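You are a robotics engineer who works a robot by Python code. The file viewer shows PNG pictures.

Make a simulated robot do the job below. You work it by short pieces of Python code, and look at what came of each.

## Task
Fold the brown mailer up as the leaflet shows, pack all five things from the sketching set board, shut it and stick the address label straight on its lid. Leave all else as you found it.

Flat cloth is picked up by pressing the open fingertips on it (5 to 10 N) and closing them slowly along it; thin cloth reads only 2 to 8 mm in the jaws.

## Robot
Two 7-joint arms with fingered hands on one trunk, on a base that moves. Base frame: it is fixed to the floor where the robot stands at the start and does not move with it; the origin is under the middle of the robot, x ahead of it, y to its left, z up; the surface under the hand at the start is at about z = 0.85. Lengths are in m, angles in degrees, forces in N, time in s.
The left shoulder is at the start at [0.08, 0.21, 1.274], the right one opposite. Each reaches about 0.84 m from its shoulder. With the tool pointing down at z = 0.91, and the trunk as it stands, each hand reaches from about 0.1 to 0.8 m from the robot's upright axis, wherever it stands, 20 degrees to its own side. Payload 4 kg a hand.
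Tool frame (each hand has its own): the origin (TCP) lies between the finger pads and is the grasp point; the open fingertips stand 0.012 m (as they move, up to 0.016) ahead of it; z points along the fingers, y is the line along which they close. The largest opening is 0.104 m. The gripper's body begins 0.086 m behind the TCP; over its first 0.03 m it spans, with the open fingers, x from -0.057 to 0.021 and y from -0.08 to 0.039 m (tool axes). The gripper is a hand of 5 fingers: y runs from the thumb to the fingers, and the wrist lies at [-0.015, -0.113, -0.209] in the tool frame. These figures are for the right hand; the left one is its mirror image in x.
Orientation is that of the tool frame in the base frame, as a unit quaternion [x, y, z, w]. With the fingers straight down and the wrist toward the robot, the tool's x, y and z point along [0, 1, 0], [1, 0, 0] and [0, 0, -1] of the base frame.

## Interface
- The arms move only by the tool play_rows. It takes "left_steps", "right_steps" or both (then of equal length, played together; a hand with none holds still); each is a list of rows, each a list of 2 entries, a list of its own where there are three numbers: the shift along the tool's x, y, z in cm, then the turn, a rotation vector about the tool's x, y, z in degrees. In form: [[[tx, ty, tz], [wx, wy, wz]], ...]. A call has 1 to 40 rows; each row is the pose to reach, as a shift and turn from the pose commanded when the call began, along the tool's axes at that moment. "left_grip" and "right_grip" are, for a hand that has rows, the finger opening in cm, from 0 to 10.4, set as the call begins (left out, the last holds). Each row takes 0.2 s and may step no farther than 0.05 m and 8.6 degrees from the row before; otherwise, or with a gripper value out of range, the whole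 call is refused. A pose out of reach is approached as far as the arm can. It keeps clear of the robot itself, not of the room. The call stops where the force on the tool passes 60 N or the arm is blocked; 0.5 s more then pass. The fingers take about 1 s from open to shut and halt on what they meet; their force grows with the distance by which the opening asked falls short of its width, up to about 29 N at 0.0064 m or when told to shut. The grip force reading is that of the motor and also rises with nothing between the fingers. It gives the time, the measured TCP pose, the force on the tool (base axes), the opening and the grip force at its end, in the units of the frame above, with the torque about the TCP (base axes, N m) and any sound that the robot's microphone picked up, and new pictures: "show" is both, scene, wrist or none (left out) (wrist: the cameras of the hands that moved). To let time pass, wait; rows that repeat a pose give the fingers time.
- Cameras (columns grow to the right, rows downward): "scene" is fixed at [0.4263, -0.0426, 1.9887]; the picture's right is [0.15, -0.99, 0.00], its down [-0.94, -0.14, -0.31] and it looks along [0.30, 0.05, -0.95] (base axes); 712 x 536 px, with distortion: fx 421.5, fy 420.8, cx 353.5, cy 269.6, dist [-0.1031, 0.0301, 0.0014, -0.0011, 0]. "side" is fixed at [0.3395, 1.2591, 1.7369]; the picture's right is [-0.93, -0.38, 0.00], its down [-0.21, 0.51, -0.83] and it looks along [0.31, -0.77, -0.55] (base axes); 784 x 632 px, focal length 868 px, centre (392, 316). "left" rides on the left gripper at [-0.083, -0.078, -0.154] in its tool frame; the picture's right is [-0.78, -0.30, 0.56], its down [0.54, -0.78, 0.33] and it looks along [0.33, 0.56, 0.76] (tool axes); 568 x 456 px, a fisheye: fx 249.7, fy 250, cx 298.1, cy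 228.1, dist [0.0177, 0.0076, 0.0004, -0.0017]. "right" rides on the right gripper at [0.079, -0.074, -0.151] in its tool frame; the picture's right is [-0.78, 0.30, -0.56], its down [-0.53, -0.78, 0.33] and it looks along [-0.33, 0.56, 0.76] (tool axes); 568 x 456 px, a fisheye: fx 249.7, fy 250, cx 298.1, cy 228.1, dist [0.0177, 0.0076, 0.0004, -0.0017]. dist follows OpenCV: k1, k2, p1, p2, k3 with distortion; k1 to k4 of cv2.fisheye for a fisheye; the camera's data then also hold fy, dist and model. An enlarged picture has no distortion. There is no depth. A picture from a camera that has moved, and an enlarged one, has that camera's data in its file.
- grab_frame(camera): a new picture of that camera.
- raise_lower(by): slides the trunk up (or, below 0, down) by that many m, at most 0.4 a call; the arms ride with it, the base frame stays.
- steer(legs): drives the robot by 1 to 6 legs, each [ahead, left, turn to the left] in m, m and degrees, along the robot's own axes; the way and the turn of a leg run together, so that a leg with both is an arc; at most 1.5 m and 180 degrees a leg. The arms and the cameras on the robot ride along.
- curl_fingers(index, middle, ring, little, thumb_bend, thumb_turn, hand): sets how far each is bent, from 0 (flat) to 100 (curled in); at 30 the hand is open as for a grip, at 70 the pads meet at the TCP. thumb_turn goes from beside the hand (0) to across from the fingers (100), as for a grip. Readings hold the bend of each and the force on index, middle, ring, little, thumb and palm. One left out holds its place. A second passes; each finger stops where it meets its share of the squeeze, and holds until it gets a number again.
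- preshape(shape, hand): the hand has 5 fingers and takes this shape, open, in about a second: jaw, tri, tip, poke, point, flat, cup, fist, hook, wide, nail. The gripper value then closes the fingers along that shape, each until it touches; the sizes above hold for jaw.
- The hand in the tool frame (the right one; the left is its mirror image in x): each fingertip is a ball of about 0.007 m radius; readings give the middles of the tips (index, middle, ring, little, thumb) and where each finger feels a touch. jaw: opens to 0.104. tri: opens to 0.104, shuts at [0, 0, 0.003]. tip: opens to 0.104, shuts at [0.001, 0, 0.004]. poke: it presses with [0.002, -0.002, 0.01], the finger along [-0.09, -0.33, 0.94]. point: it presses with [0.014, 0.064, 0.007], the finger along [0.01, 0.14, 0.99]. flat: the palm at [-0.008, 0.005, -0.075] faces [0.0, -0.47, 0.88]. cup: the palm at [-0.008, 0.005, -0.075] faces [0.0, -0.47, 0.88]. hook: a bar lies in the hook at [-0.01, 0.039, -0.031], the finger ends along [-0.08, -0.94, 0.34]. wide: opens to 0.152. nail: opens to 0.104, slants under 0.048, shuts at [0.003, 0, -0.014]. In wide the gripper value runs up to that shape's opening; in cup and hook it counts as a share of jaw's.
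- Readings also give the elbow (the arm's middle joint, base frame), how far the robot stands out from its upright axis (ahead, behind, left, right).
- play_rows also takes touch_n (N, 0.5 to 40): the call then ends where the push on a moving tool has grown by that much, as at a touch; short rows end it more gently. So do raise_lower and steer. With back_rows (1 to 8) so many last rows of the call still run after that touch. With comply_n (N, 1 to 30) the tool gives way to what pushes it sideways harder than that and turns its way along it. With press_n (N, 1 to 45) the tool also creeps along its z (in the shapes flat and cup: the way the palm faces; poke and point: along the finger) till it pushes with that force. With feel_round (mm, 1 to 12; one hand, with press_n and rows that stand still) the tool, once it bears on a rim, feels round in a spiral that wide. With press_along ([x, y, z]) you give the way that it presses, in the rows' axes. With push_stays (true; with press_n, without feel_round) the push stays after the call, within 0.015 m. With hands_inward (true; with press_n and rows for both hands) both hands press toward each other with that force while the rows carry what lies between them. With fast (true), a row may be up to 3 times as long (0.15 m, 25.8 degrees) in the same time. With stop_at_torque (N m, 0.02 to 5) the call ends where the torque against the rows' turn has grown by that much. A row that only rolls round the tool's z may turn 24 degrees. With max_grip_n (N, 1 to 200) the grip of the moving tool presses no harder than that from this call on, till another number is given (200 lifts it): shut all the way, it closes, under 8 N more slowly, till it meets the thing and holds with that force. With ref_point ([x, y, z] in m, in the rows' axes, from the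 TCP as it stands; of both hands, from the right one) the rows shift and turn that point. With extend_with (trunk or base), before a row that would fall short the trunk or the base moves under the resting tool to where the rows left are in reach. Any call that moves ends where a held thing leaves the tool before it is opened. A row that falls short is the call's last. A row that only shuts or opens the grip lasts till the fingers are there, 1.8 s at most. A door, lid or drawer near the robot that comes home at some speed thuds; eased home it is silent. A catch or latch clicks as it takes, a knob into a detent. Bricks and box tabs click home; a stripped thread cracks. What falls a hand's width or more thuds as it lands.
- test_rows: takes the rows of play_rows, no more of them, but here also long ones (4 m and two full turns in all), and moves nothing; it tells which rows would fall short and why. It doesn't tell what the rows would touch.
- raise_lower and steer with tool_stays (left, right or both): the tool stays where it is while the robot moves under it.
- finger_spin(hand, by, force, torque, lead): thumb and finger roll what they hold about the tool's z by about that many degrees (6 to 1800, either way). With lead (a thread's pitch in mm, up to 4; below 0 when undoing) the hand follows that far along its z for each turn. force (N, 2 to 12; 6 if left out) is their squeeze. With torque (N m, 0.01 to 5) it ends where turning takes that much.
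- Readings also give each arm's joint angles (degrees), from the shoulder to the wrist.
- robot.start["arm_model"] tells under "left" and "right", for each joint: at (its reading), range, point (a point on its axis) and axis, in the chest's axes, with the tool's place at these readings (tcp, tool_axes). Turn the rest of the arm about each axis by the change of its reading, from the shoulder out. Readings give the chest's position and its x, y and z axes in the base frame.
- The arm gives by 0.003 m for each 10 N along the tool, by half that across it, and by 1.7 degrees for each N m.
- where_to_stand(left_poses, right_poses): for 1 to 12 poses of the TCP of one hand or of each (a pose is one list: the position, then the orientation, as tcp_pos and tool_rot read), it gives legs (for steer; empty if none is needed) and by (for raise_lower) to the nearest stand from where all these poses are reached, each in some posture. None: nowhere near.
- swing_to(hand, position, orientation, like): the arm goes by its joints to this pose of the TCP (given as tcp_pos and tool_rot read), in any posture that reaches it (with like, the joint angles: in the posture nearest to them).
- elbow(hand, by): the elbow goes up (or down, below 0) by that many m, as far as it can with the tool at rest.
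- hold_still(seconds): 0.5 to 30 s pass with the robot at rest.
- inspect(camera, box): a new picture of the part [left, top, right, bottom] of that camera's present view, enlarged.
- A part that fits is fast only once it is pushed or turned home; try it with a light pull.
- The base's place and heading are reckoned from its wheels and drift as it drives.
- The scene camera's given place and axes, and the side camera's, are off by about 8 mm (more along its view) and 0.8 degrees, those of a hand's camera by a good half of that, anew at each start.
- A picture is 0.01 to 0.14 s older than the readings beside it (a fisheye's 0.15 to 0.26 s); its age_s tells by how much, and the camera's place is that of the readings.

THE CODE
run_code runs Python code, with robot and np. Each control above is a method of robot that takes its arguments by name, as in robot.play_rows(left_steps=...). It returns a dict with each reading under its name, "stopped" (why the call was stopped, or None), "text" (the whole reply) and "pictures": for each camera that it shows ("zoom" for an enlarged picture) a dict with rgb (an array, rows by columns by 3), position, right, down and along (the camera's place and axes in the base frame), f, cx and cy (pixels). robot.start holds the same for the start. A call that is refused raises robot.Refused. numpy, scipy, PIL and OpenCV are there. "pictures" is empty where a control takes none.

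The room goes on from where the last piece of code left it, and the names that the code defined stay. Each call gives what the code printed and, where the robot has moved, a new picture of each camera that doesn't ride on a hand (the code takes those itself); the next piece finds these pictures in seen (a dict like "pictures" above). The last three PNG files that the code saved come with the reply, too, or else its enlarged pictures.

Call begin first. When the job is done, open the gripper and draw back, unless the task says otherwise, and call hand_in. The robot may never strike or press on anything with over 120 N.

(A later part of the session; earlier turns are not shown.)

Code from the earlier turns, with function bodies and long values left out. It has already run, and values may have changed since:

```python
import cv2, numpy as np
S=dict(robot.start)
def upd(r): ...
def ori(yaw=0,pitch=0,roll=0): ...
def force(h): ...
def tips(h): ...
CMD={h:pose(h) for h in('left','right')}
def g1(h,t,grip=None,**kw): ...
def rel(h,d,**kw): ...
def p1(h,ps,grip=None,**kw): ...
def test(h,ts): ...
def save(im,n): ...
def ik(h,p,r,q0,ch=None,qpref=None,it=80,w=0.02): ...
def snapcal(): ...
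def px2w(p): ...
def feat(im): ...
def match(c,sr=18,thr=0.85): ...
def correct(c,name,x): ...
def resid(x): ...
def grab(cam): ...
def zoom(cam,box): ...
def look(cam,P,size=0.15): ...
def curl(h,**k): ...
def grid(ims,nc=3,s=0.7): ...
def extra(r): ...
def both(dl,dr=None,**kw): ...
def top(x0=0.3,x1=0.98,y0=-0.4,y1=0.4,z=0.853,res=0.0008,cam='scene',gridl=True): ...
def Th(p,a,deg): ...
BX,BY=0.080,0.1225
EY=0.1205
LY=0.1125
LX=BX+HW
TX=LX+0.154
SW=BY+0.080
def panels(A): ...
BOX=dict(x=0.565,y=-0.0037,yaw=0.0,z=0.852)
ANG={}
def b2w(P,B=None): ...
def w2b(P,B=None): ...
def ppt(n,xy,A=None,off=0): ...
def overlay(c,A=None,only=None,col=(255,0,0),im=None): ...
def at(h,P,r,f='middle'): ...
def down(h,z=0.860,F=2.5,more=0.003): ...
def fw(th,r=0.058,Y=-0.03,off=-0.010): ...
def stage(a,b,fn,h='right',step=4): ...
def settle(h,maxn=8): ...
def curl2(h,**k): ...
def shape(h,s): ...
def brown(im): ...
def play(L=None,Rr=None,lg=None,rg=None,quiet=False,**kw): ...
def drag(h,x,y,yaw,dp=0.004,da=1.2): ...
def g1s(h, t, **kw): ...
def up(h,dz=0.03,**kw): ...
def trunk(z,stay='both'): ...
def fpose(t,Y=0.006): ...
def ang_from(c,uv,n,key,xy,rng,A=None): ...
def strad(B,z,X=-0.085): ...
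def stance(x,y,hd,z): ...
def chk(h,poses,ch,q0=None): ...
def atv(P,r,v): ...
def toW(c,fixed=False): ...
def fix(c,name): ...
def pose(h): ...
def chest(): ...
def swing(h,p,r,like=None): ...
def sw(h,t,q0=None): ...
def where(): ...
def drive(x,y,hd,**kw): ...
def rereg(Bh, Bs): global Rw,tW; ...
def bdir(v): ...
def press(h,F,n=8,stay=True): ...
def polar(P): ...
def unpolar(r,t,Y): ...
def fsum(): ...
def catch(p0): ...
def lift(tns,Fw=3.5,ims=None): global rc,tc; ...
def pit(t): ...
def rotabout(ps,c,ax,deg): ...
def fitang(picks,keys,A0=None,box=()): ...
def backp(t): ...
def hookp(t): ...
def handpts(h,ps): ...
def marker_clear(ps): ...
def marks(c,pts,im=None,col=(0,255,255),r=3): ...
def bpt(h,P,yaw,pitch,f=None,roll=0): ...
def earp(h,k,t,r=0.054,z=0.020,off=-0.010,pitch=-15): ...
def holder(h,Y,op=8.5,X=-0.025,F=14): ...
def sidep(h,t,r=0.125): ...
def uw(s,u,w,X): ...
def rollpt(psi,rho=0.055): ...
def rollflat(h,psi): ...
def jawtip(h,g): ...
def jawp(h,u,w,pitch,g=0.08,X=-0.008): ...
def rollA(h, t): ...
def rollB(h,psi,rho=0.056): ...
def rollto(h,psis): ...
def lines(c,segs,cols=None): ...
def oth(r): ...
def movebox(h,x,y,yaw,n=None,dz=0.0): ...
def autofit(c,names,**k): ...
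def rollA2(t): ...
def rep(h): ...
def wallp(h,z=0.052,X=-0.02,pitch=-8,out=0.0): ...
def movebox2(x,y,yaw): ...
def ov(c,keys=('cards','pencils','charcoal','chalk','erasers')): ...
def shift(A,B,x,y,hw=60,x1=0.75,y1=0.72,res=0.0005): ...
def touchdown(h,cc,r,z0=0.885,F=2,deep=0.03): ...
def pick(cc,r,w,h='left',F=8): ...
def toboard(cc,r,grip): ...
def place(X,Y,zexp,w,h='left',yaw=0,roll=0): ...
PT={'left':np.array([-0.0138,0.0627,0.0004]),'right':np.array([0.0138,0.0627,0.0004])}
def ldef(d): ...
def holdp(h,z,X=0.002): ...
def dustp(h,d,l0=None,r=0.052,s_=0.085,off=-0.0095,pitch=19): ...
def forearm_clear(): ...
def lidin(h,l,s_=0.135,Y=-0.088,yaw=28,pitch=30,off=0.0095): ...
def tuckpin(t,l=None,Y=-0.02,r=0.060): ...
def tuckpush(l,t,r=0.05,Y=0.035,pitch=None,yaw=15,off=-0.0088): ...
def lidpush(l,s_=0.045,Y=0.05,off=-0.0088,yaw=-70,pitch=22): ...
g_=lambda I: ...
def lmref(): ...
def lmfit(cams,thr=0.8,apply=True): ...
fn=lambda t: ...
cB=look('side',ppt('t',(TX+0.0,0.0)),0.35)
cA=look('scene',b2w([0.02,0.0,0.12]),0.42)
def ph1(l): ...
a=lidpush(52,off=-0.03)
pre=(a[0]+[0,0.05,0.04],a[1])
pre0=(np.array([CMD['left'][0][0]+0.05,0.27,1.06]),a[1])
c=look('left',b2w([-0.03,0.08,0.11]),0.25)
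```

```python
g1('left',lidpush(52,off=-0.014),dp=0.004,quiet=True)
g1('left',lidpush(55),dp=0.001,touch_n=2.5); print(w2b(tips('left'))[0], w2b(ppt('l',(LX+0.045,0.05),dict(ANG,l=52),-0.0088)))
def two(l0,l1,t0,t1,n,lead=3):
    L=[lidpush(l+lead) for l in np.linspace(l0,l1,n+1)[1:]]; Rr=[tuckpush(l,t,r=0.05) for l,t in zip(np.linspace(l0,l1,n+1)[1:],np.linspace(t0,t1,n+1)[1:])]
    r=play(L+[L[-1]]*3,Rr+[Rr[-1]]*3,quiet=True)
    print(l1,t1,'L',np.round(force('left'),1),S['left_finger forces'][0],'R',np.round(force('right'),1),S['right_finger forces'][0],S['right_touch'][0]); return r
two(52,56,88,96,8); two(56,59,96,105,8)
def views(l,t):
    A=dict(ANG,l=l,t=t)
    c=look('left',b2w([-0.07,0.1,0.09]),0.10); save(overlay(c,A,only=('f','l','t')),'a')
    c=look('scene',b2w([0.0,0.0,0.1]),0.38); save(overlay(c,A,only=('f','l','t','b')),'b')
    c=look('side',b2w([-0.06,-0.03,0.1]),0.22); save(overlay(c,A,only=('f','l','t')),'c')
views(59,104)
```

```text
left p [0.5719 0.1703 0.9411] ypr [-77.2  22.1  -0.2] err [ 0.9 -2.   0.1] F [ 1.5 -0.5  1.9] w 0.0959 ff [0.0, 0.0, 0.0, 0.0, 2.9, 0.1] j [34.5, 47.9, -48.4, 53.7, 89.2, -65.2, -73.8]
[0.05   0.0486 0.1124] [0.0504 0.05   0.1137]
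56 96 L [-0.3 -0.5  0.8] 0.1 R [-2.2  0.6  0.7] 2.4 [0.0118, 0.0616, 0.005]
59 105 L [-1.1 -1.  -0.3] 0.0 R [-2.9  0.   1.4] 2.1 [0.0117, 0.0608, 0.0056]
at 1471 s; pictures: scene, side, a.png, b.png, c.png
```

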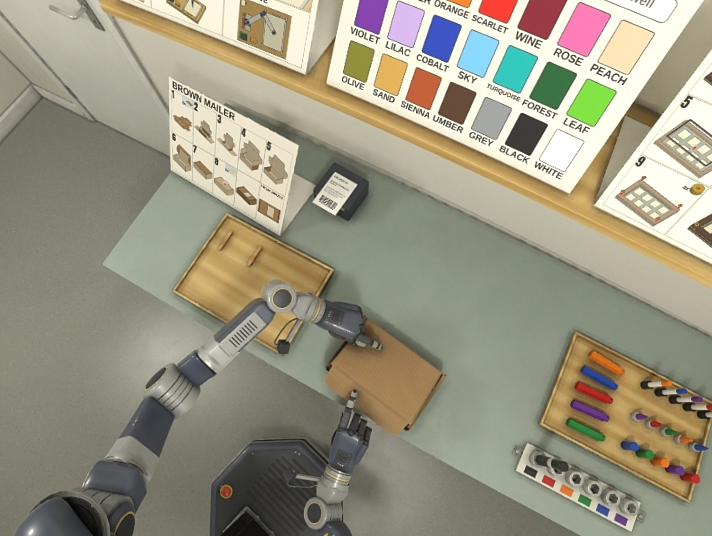

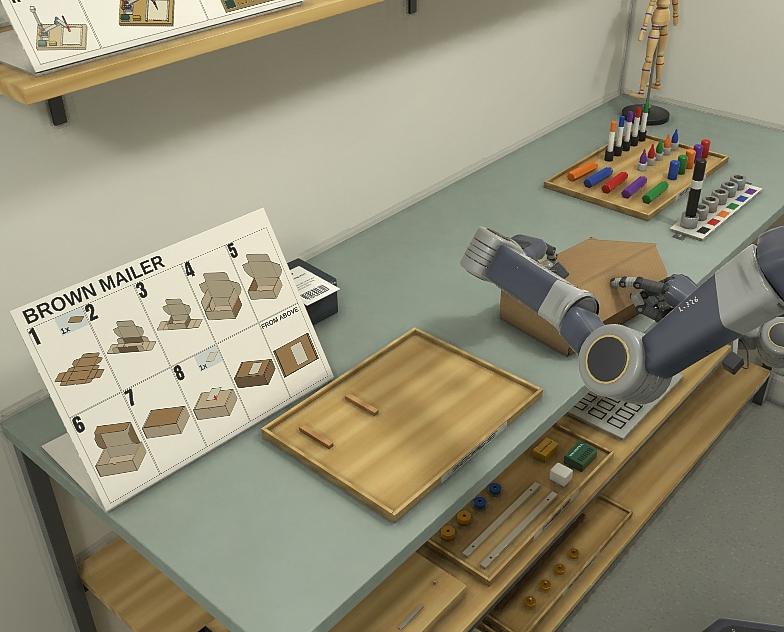

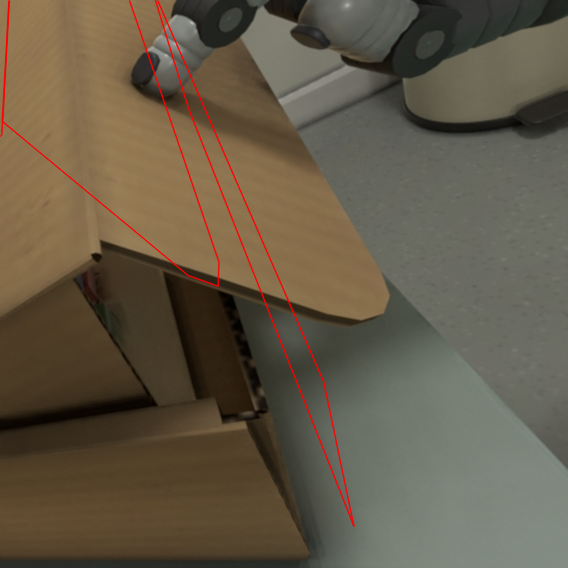

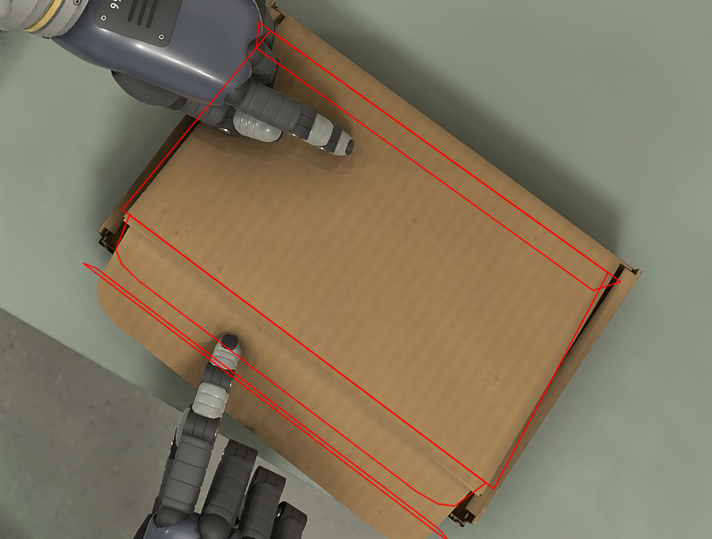

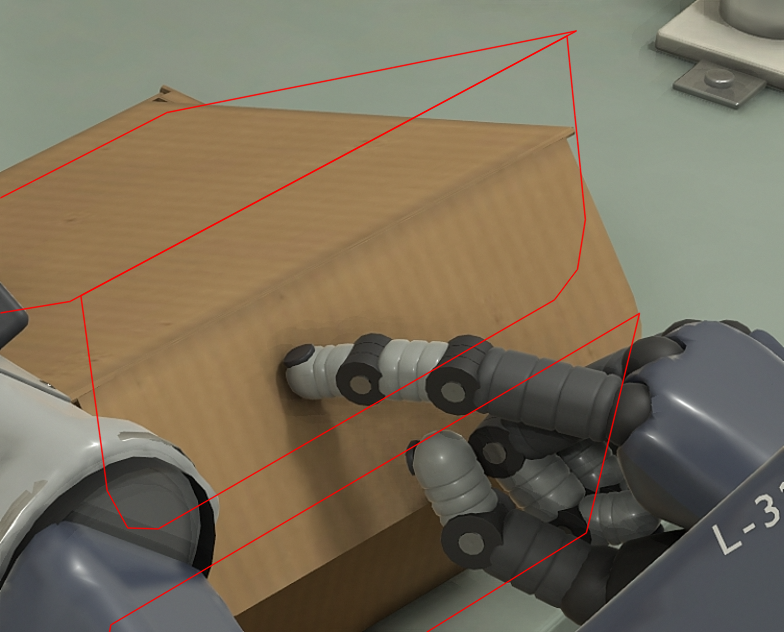

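```python
g1s('left',CMD['left'][0]+[0.02,0.03,0.06],dp=0.008,quiet=True)
g1s('right',CMD['right'][0]+[-0.008,0,0.035],dp=0.003,quiet=True)
g1s('right',CMD['right'][0]+[-0.04,0,0.03],dp=0.005,hold=2)
cA=look('scene',b2w([0.01,0.0,0.1]),0.38); save(cA,'a')
cB=look('side',b2w([0.0,0.0,0.1]),0.38); save(cB,'b')
cL=look('left',b2w([0.0,0.1,0.1]),0.2); save(cL,'c')
```

```text
right p [0.3674 0.0955 0.977 ] ypr [ 7.3 57.7  0.2] err [ 0.4 -0.2 -0.3] F [ 0.  -0.6  0.7] w 0.096 ff [0.1, 0.0, 0.0, 0.0, 0.0, 0.0] j [50.6, 37.4, -134.9, 100.5, -77.1, -64.3, 110.5]
at 1479 s; pictures: scene, side, a.png, b.png, c.png
```

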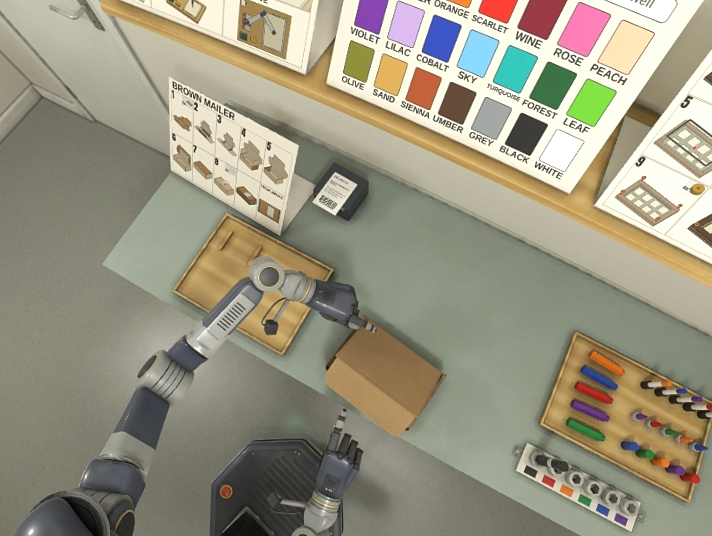

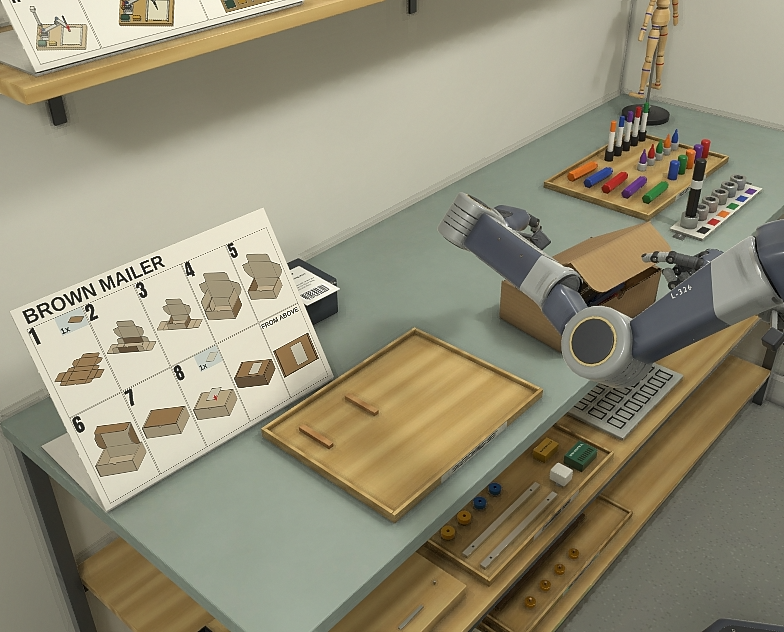

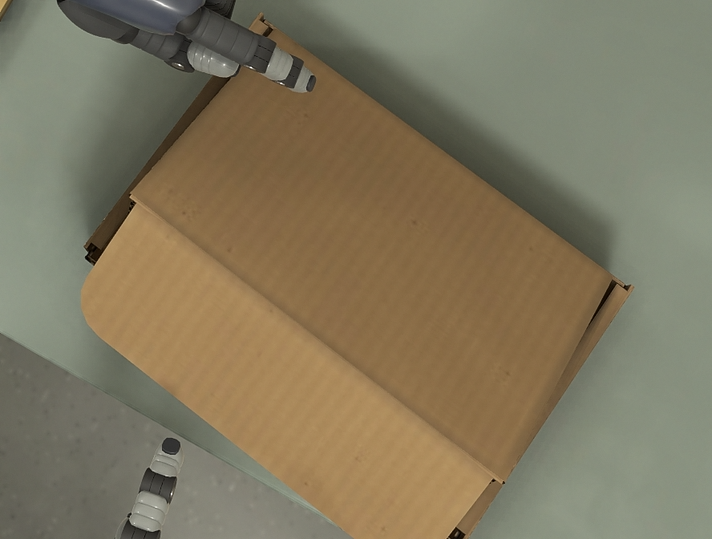

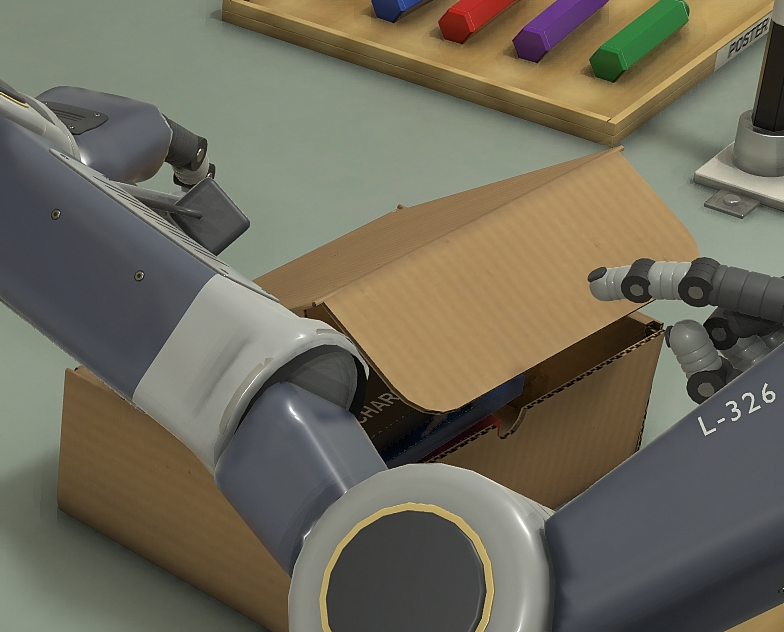

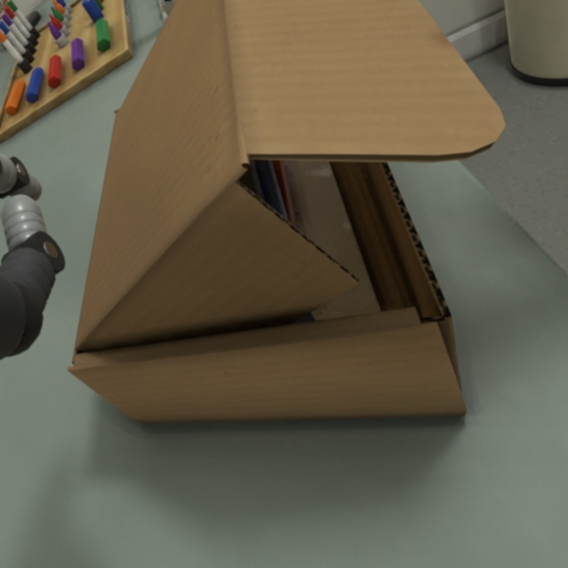

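```python
ANG.update(l=54,t=68); BOX['x']+=0.014
picks=[(cA,'sL',(BX,SW),(262,15)),(cA,'sR',(BX,-SW),(632,288)),(cA,'sL',(-BX,SW),(85,248)),(cA,'l',(TX,LY),(131,196)),(cA,'l',(TX,-LY),(504,483)),
(cB,'l',(TX,LY),(314,304)),(cB,'l',(TX,-LY),(623,148)),(cB,'base',(BX,BY),(58,509)),(cB,'f',(-BX-0.077,-EY),(663,330)),(cB,'t',(TX+0.073,0.09),(450,410)),
(cL,'sL',(BX,SW),(70,369)),(cL,'sL',(-BX,SW),(441,320)),(cL,'base',(-BX,BY),(465,412)),(cL,'base',(BX,BY),(140,421)),(cL,'l',(TX,LY),(245,164)),(cL,'t',(TX+0.073,0.09),(502,125))]
fitang(picks,['l','t','f'],box=('x','y','yaw'))
for k in BOX: BOX[k]=float(BOX[k])
save(overlay(cL,ANG,only=('f','l','t','sL','dL')),'a')
def block(X=0.0905,Z=0.060,Y=0.04): return at('left',b2w([X,Y,Z]),ori(BOX['yaw']-62,-15),PT['left'])
print(chk('left',[block(0.11,0.14),block(0.105),block()],None,S['left_joint angles']))
print(chk('right',[tuckpush(52,68,r=0.056),tuckpush(58,104),tuckpush(72,103)],None,S['right_joint angles']))
```

```text
{'l': 55.9, 't': 64.6, 'f': 88.9} {'x': np.float64(0.5261), 'y': np.float64(0.0699), 'yaw': np.float64(-8.4105)} res [ -6.9  -0.3  -9.5  -2.7  -6.5   0.5  -7.3  -3.9  -7.4  -3.7  -3.5   2.9  -2.4   2.3   0.9  -0.1  -2.    4.2  -2.1   8.6  -1.4 -10.9  -5.9  -8.6  -0.1  -8.
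  -0.6  -6.8  -2.8  -3.6  -2.3  -6.3]
[(np.float64(0.0), np.float64(17.0), array([  7.,  80., -60.,  19.,  76., -75., -50.]), array([0.36, 0.35, 1.23])), (np.float64(0.0), np.float64(10.0), array([  4.,  74., -59.,  12.,  75., -67., -55.]), array([0.35, 0.33, 1.2 ])), (np.float64(0.0), np.float64(22.0), array([ 10.,  71., -61.,  24.,  72., -69., -49.]), array([0.35, 0.36, 1.18]))]
[(np.float64(0.0), np.float64(25.0), array([  50.,   32., -122.,   99.,  -64.,  -52.,   97.]), array([ 0.02, -0.2 ,  1.04])), (np.float64(0.0), np.float64(30.0), array([  47.,   24., -117.,   79.,  -93.,  -49.,  122.]), array([ 0.01, -0.17,  1.02])), (np.float64(0.0), np.float64(31.0), array([  43.,   22., -116.,   70.,  -98.,  -53.,  131.]), array([ 0.02, -0.16,  1.02]))]
at 1479 s; pictures: a.png
```

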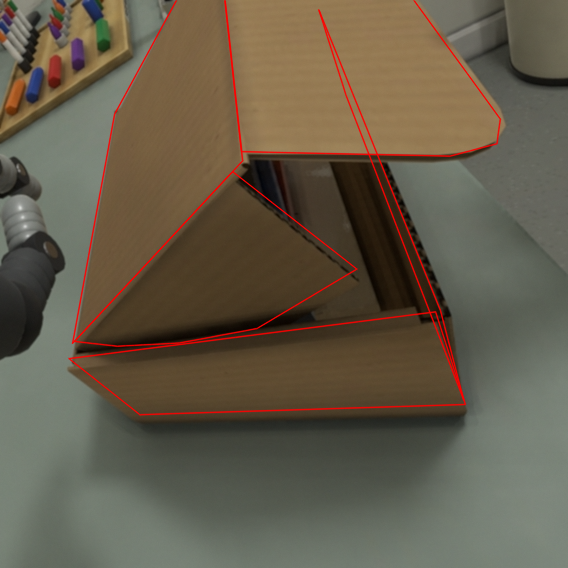

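```python
BOX['x']+=0.001; BOX['y']+=0.002
g1('left',block(0.105,0.15),dp=0.012,quiet=True); g1('left',block(0.103),dp=0.008,touch_n=3,quiet=True); g1('left',block(0.0895),dp=0.003,hold=1)
print(w2b(tips('left'))[[0,4]])
def tp(l,t,r=0.056,off=-0.0088): return tuckpush(l,t,r=r,Y=0.04,off=off,pitch=np.interp(t-(90-l),[30,75],[55,66]))
g1('right',tp(56,65,off=-0.025),dp=0.008,quiet=True); g1('right',tp(56,65),dp=0.003,quiet=True)
def pushto(a,b,n):
    ps=[tp(*(np.array(a)+(np.array(b)-np.array(a))*i/n)) for i in range(1,n+1)]
    r=p1('right',ps+[ps[-1]]*3,quiet=True)
    print(b,'L',np.round(force('left'),1),S['left_finger forces'],'R',np.round(force('right'),1),S['right_finger forces'],S['right_touch'][0]); return r
pushto((56,65,0.056),(57,80,0.055),8); pushto((57,80,0.055),(57,93,0.054),8)
def views(l,t):
    A=dict(ANG,l=l,t=t)
    c=look('left',b2w([-0.05,0.1,0.1]),0.14); save(overlay(c,A,only=('f','l','t')),'a')
    c=look('scene',b2w([-0.01,0.0,0.1]),0.38); save(overlay(c,A,only=('f','l','t','b')),'b')
    c=look('side',b2w([-0.06,-0.03,0.1]),0.22); save(overlay(c,A,only=('f','l','t')),'c')
views(57,93)
```

```text
left p [0.6135 0.1585 0.9299] ypr [-70.5 -14.9   0. ] err [-0.7 -1.5  1.3] F [ 0.7  0.8 -0.3] w 0.0959 ff [0.1, 0.0, 0.0, 0.1, 0.0, 0.0] j [11.1, 70.7, -62.3, 26.3, 73.7, -68.7, -48.5]
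[[0.0887 0.0386 0.0616]
 [0.0735 0.0572 0.0957]]
(57, 80, 0.055) L [0.4 0.4 0.1] [0.2, 0.0, 0.0, 0.0, 0.1, 0.1] R [-1.2  0.3  0.4] [0.9, 0.1, 0.0, 0.1, 0.0, 0.1] [0.0121, 0.0614, 0.0058]
(57, 93, 0.054) L [1.5 0.5 0. ] [1.1, 0.1, 0.1, 0.1, 0.0, 0.1] R [-2.1  0.4  0.7] [2.4, 0.0, 0.0, 0.0, 0.1, 0.2] [0.0126, 0.0619, 0.0049]
at 1495 s; pictures: scene, side, a.png, b.png, c.png
```

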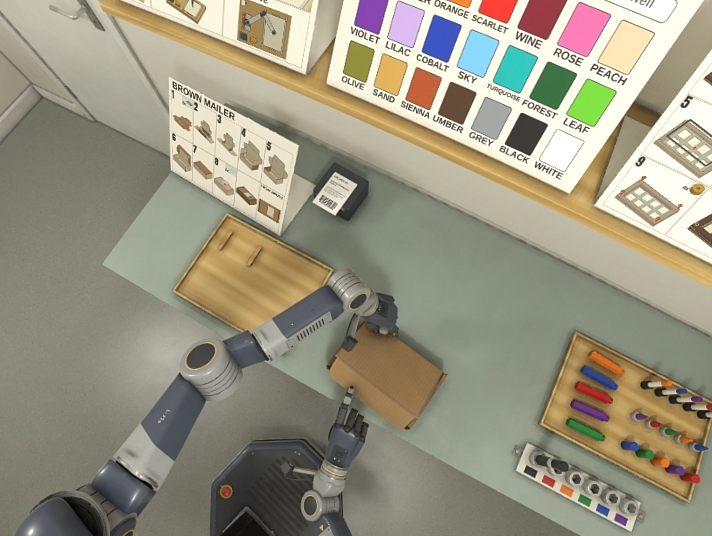

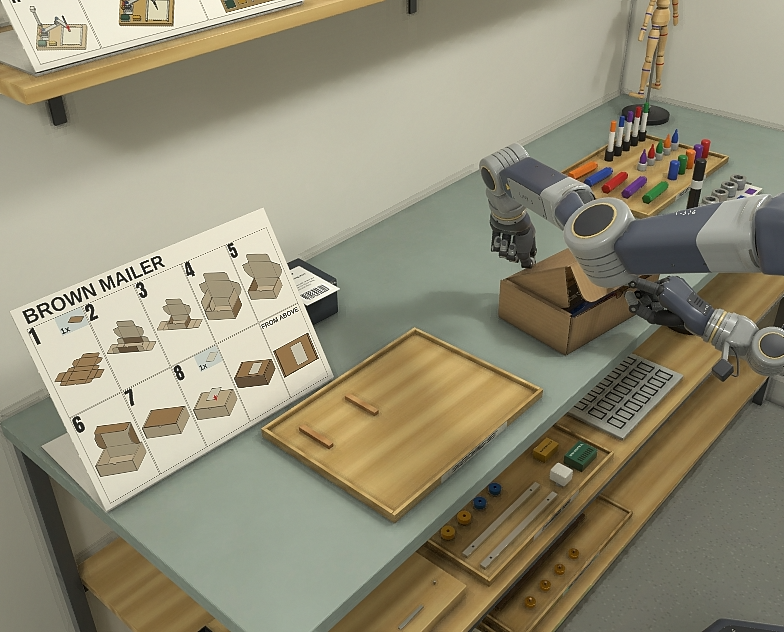

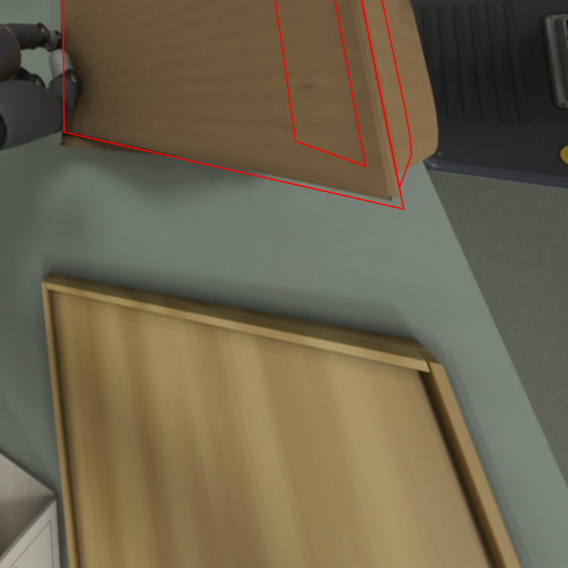

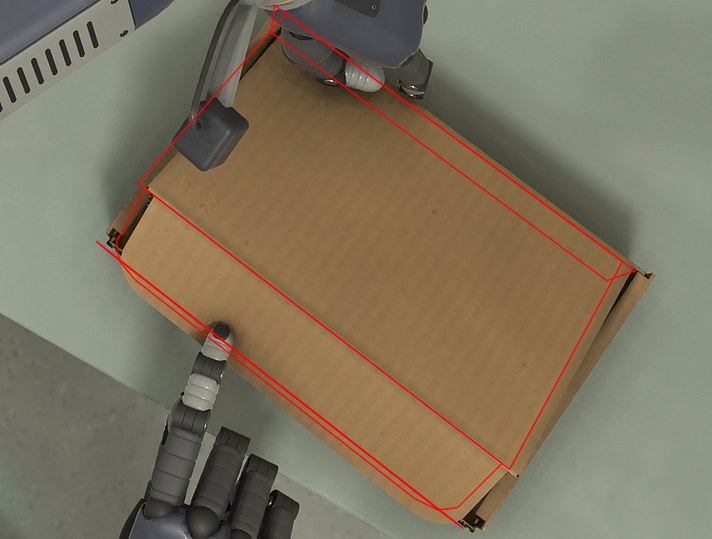

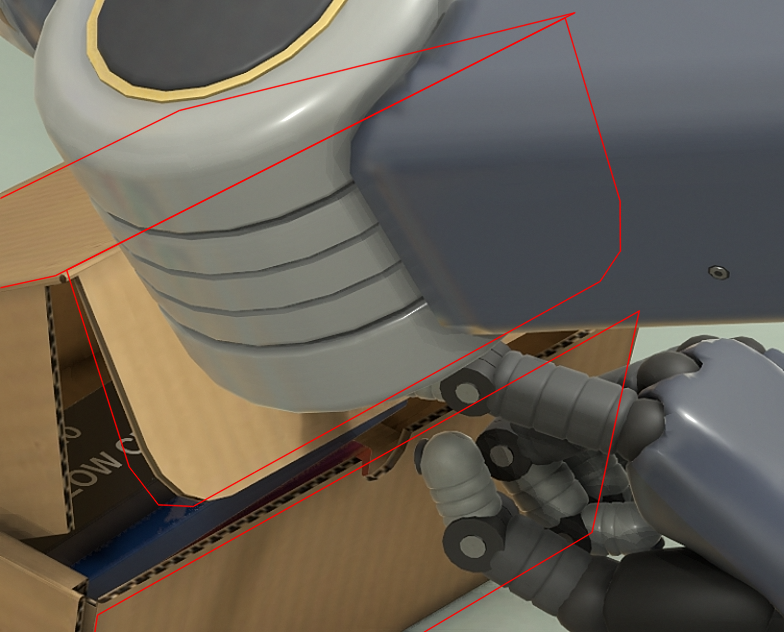

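```python
pushto((57,93,0.054),(58,104,0.053),7); pushto((58,104,0.053),(60,112,0.052),6)
views(60,105)
c=look('right',b2w([-0.08,0.07,0.08]),0.14); save(overlay(c,dict(ANG,l=60,t=105),only=('f','l','t')),'a')
```

```text
(58, 104, 0.053) L [ 1.7 -0.8  0.2] [2.2, 0.0, 0.1, 0.0, 0.0, 0.1] R [-2.3  1.   0.9] [3.5, 0.0, 0.1, 0.0, 0.0, 0.0] [0.0116, 0.0665, 0.0059]
(60, 112, 0.052) L [ 2.4 -2.3 -1.1] [2.7, 0.0, 0.0, 0.0, 0.1, 0.0] R [-3.3  2.   0.9] [3.4, 0.0, 0.0, 0.0, 0.0, 0.0] [0.0108, 0.0673, 0.0045]
at 1499 s; pictures: scene, side, b.png, c.png, a.png
```

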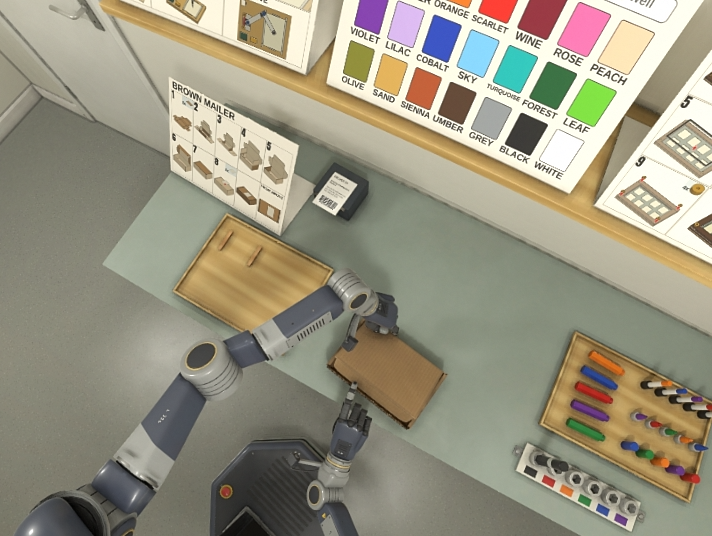

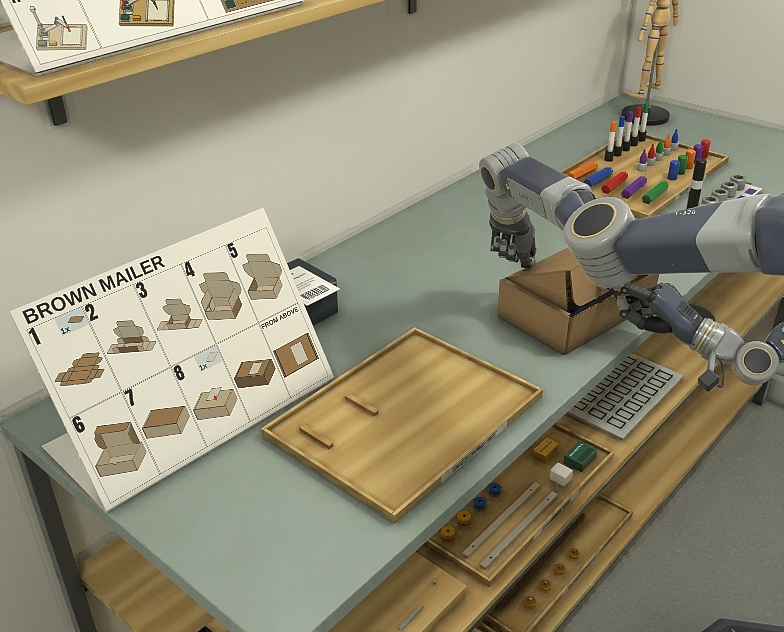

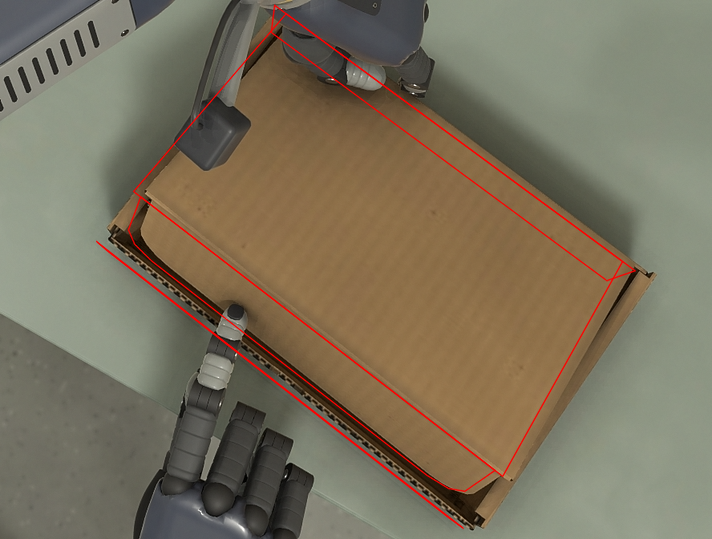

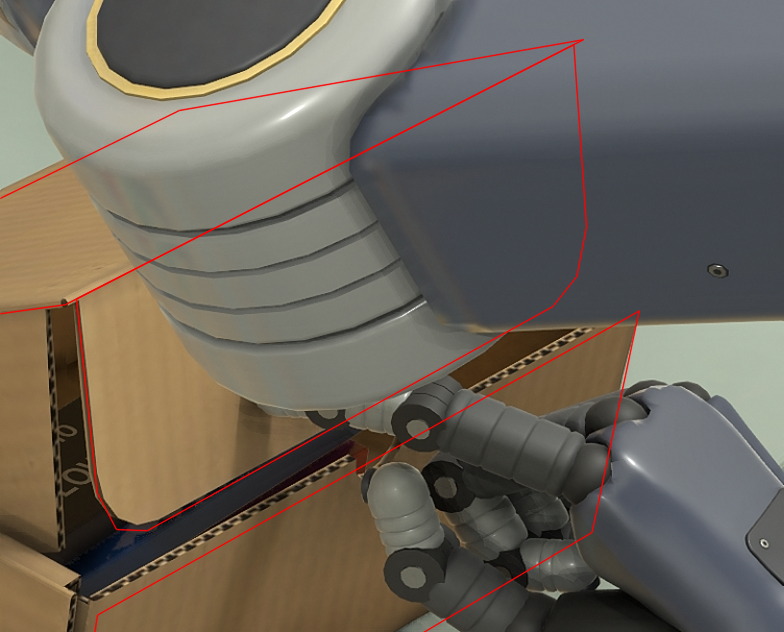

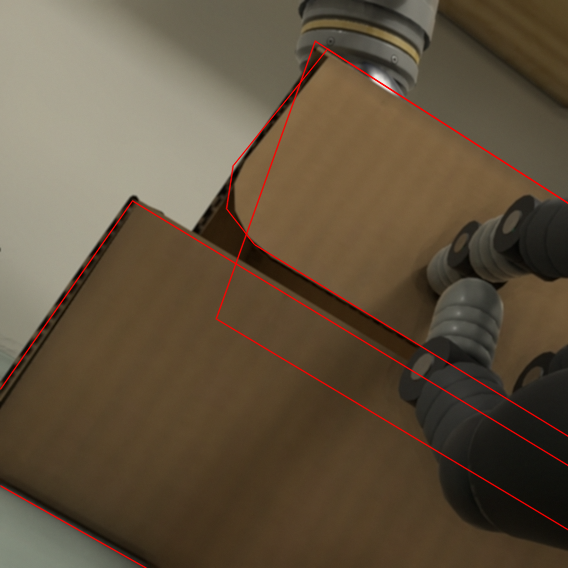

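```python
pushto((60,112,0.052),(64,111,0.051),5); pushto((64,111,0.051),(68.5,108,0.050),5); print(w2b(tips('right'))[[0,4]])
c=look('right',b2w([-0.08,0.07,0.08]),0.14); save(overlay(c,dict(ANG,l=68,t=101),only=('f','l','t')),'a')
g1('right',CMD['right'][0]+bdir([-0.02,0,0.0]),dp=0.002,hold=2)
c=look('right',b2w([-0.08,0.07,0.08]),0.14); save(overlay(c,dict(ANG,l=68,t=98),only=('f','l','t')),'b')
c=look('side',b2w([-0.04,0.03,0.08]),0.26); save(overlay(c,dict(ANG,l=68,t=98),only=('f','l','t')),'c')
```

```text
(64, 111, 0.051) L [ 3.3 -1.4  1.4] [2.6, 0.0, 0.1, 0.0, 0.0, 0.0] R [-2.1  0.3  0.6] [2.6, 0.1, 0.0, 0.0, 0.0, 0.1] [0.0099, 0.0697, 0.0043]
(68.5, 108, 0.05) L [ 2.8 -1.4 -0.4] [2.7, 0.1, 0.0, 0.1, 0.0, 0.0] R [-3.1  1.1  0. ] [2.1, 0.1, 0.0, 0.1, 0.0, 0.0] [0.0104, 0.0688, 0.0055]
[[-0.0756  0.041   0.0859]
 [-0.1121  0.0336  0.068 ]]
  right p [0.4165 0.1089 0.8822] ypr [ 6.7 66.2 -0.1] err [1.5 0.2 0.7] F [-0.4 -0.1  0.2] w 0.0 ff [0.0, 0.1, 0.0, 0.1, 0.1, 0.0] j [27.7, 27.1, -117.5, 63.0, -94.2, -70.4, 136.8]
at 1505 s; pictures: scene, side, a.png, b.png, c.png
```

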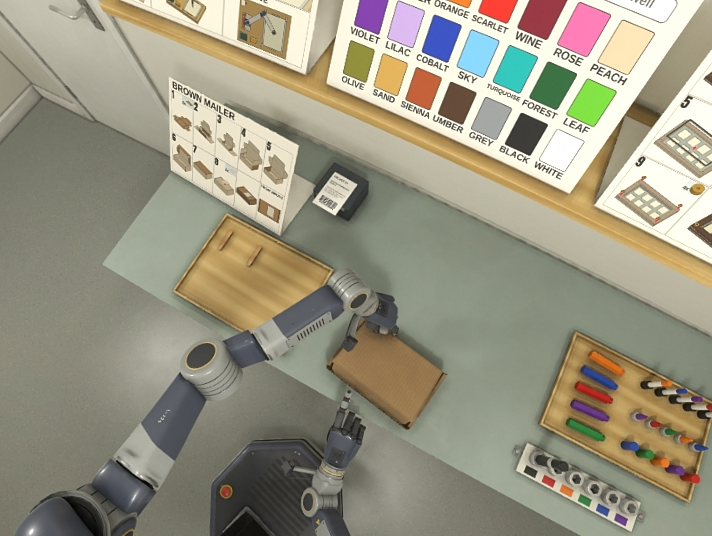

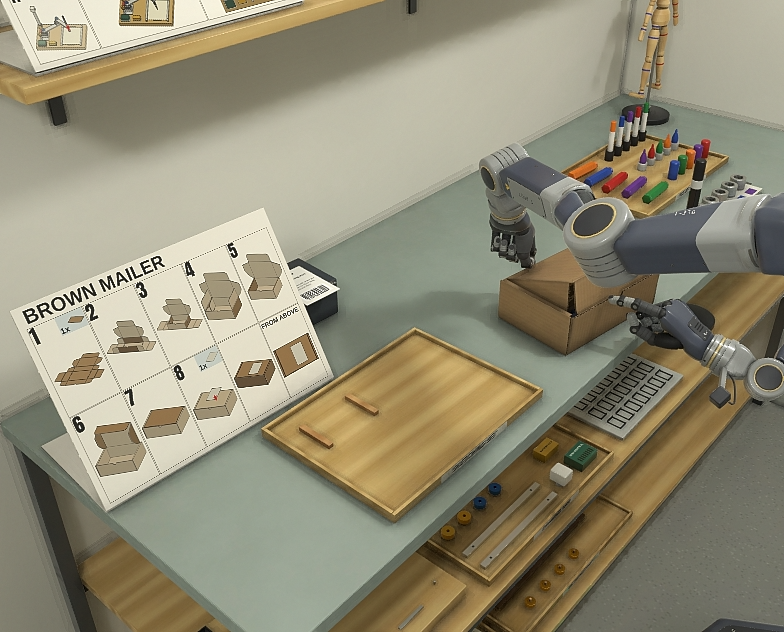

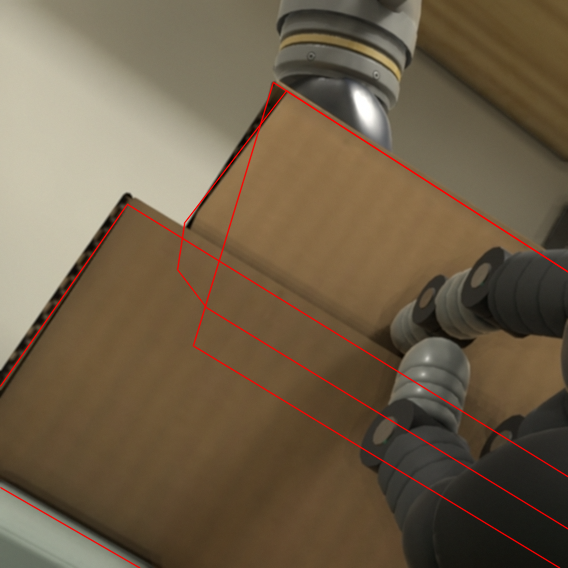

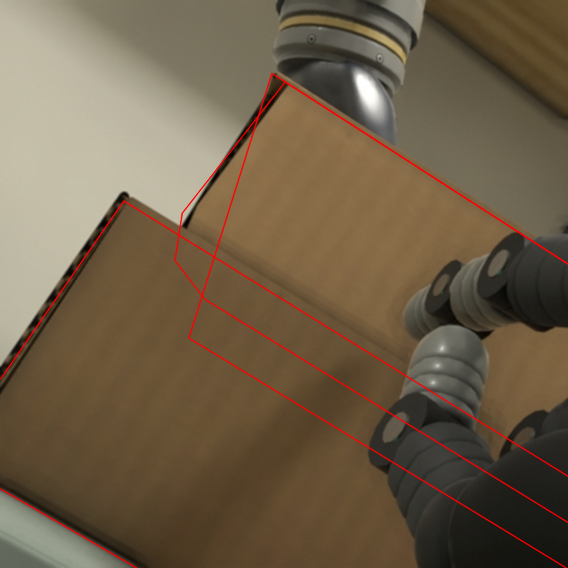

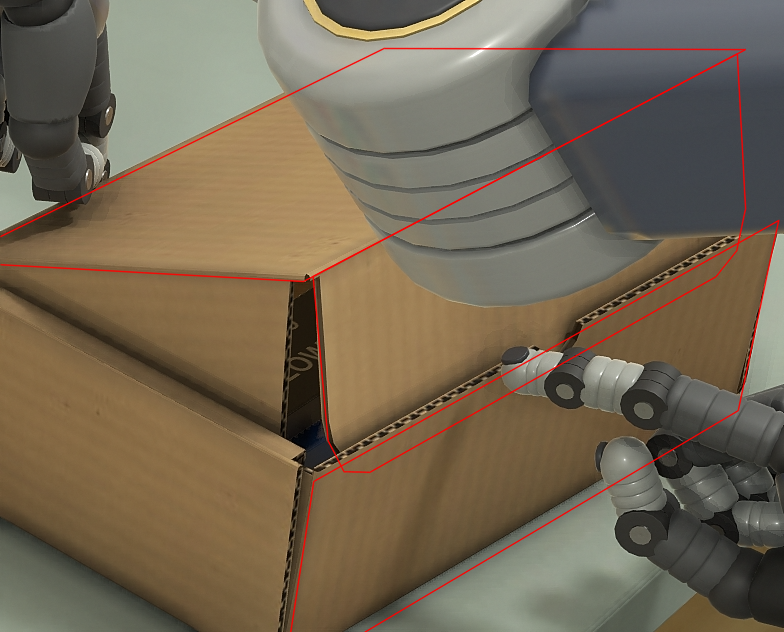

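```python
g1('left',block(0.105),dp=0.004,quiet=True); g1('left',block(0.105,0.16),dp=0.015,quiet=True)
g1('left',(np.array([0.52,0.32,1.06]),ori(-50,5)),dp=0.025,quiet=True)
def lidtop(l,s_=0.132,Y=0.0,off=-0.0088): return at('right',ppt('l',(LX+s_,Y),dict(ANG,l=l),off),ori(BOX['yaw']+25,22),PT['right'])
g1('right',CMD['right'][0]+bdir([-0.02,0,0.09]),dp=0.012,quiet=True)
g1('right',lidtop(68,off=-0.04),dp=0.012,quiet=True); g1('right',lidtop(68,off=-0.012),dp=0.006)
for u,v in ((68,78),(78,86),(86,90)):
    stage(u,v,lidtop,'right',step=1); print(w2b(tips('right'))[0])
    if force('right')[2]>9: break
c=look('side',b2w([-0.02,0.03,0.06]),0.3); save(c,'a')
c=look('left',b2w([0,0.05,0.07]),0.28); save(c,'b')
```

```text
right p [0.4393 0.0485 0.9686] ypr [16.3 21.9  0.1] err [ 1.1  1.  -0.3] F [ 1.1  0.2 -0.2] w 0.0 ff [0.0, 0.0, 0.0, 0.1, 0.0, 0.0] j [37.1, 68.7, -111.1, 102.2, 4.1, -42.0, 76.8]
78 F [0.2 0.2 2. ] ff [1.7, 0.0, 0.0, 0.1, 0.0, 0.0] other [-0.4 -0.5  0.1] err [1.3 1.1 0.6]
[-0.0469  0.0011  0.1162]
86 F [ 0.9 -0.7  1.3] ff [1.3, 0.1, 0.0, 0.0, 0.0, 0.0] other [-0.1  1.1  0.3] err [1.  0.8 0.2]
[-0.051   0.0007  0.0977]
90 F [ 1.  -0.3  1.2] ff [1.0, 0.0, 0.1, 0.0, 0.1, 0.1] other [-0.4  0.2 -0.2] err [0.6 0.8 0.6]
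[-0.0512  0.0005  0.0912]
at 1524 s; pictures: scene, side, a.png, b.png
```

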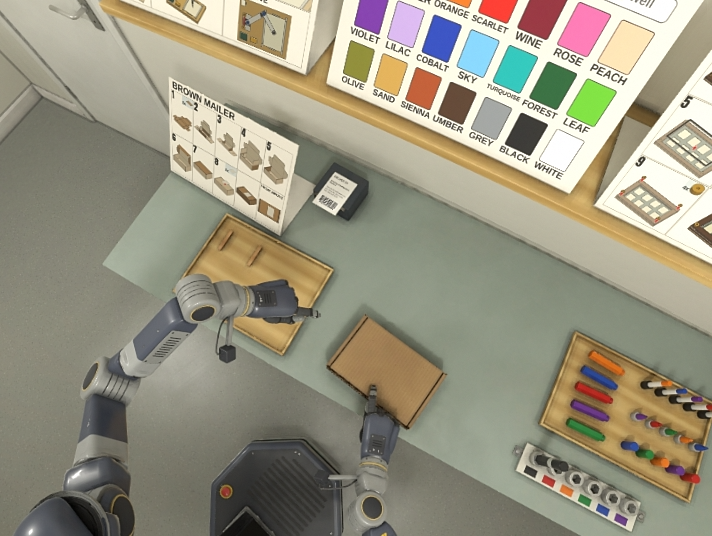

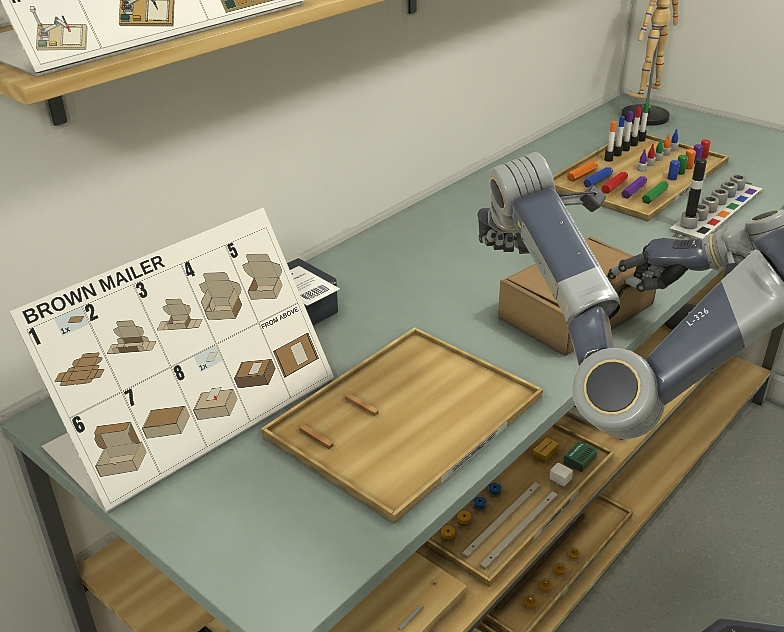

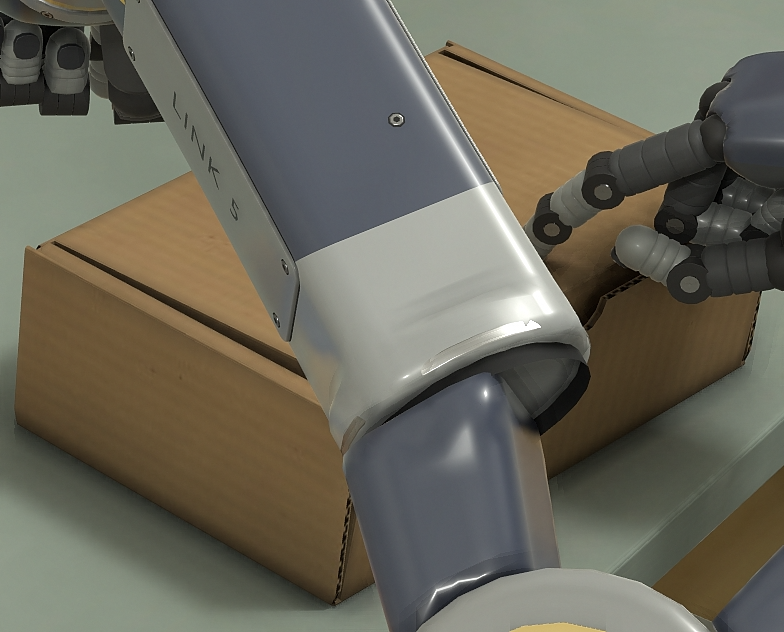

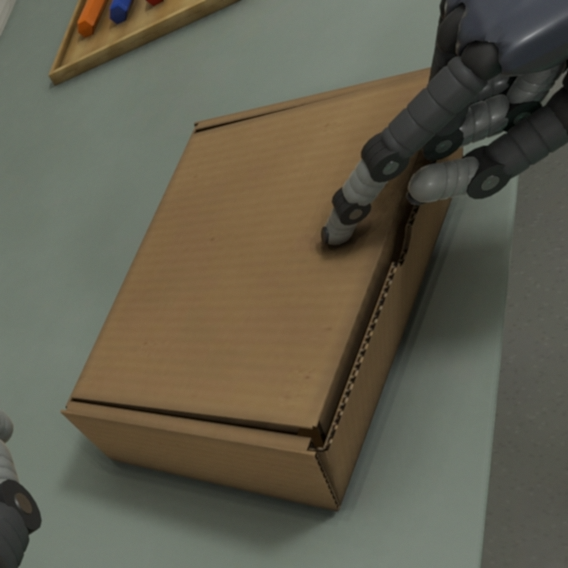

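```python
r=rel('right',[0,0,-0.014],dp=0.001,touch_n=5); print(w2b(tips('right'))[[0,4]])
r=press('right',7,n=8,stay=False); print(w2b(tips('right'))[[0,4]])
c=look('left',b2w([-0.04,0.1,0.07]),0.14); save(c,'a')
up('right',0.012,dp=0.002); up('right',0.05)
upd(robot.hold_still(seconds=3))
c=look('left',b2w([-0.04,0.1,0.07]),0.14); save(c,'b')
c=look('right',b2w([-0.05,0.03,0.07]),0.26); save(c,'c')
```

```text
>> stopped in row 14 (right hand): the force on the tool changed by as much as was asked; the commanded pose now lies on the row's line, as far along as the tool got
  right p [0.4234 0.0493 0.9079] ypr [16.3 22.7  0.1] err [0. 0. 0.] F [ 0.8 -1.   3.1] w 0.0 ff [3.4, 0.1, 0.1, 0.1, 0.0, 0.0] j [40.4, 57.3, -115.5, 96.8, -10.0, -38.1, 79.2]
[[-0.0528 -0.0009  0.0794]
 [-0.0895 -0.015   0.0918]]
  right p [0.4237 0.0498 0.905 ] ypr [16.6 22.9  0.2] err [0. 0. 0.] F [-0.9  0.   7.1] w 0.0 ff [6.8, 0.0, 0.0, 0.0, 0.0, 0.1] j [40.6, 56.8, -115.5, 96.3, -10.5, -37.5, 79.2]
[[-0.0518  0.0004  0.0782]
 [-0.0894 -0.0145  0.089 ]]
at 1536 s; pictures: scene, side, a.png, b.png, c.png
```

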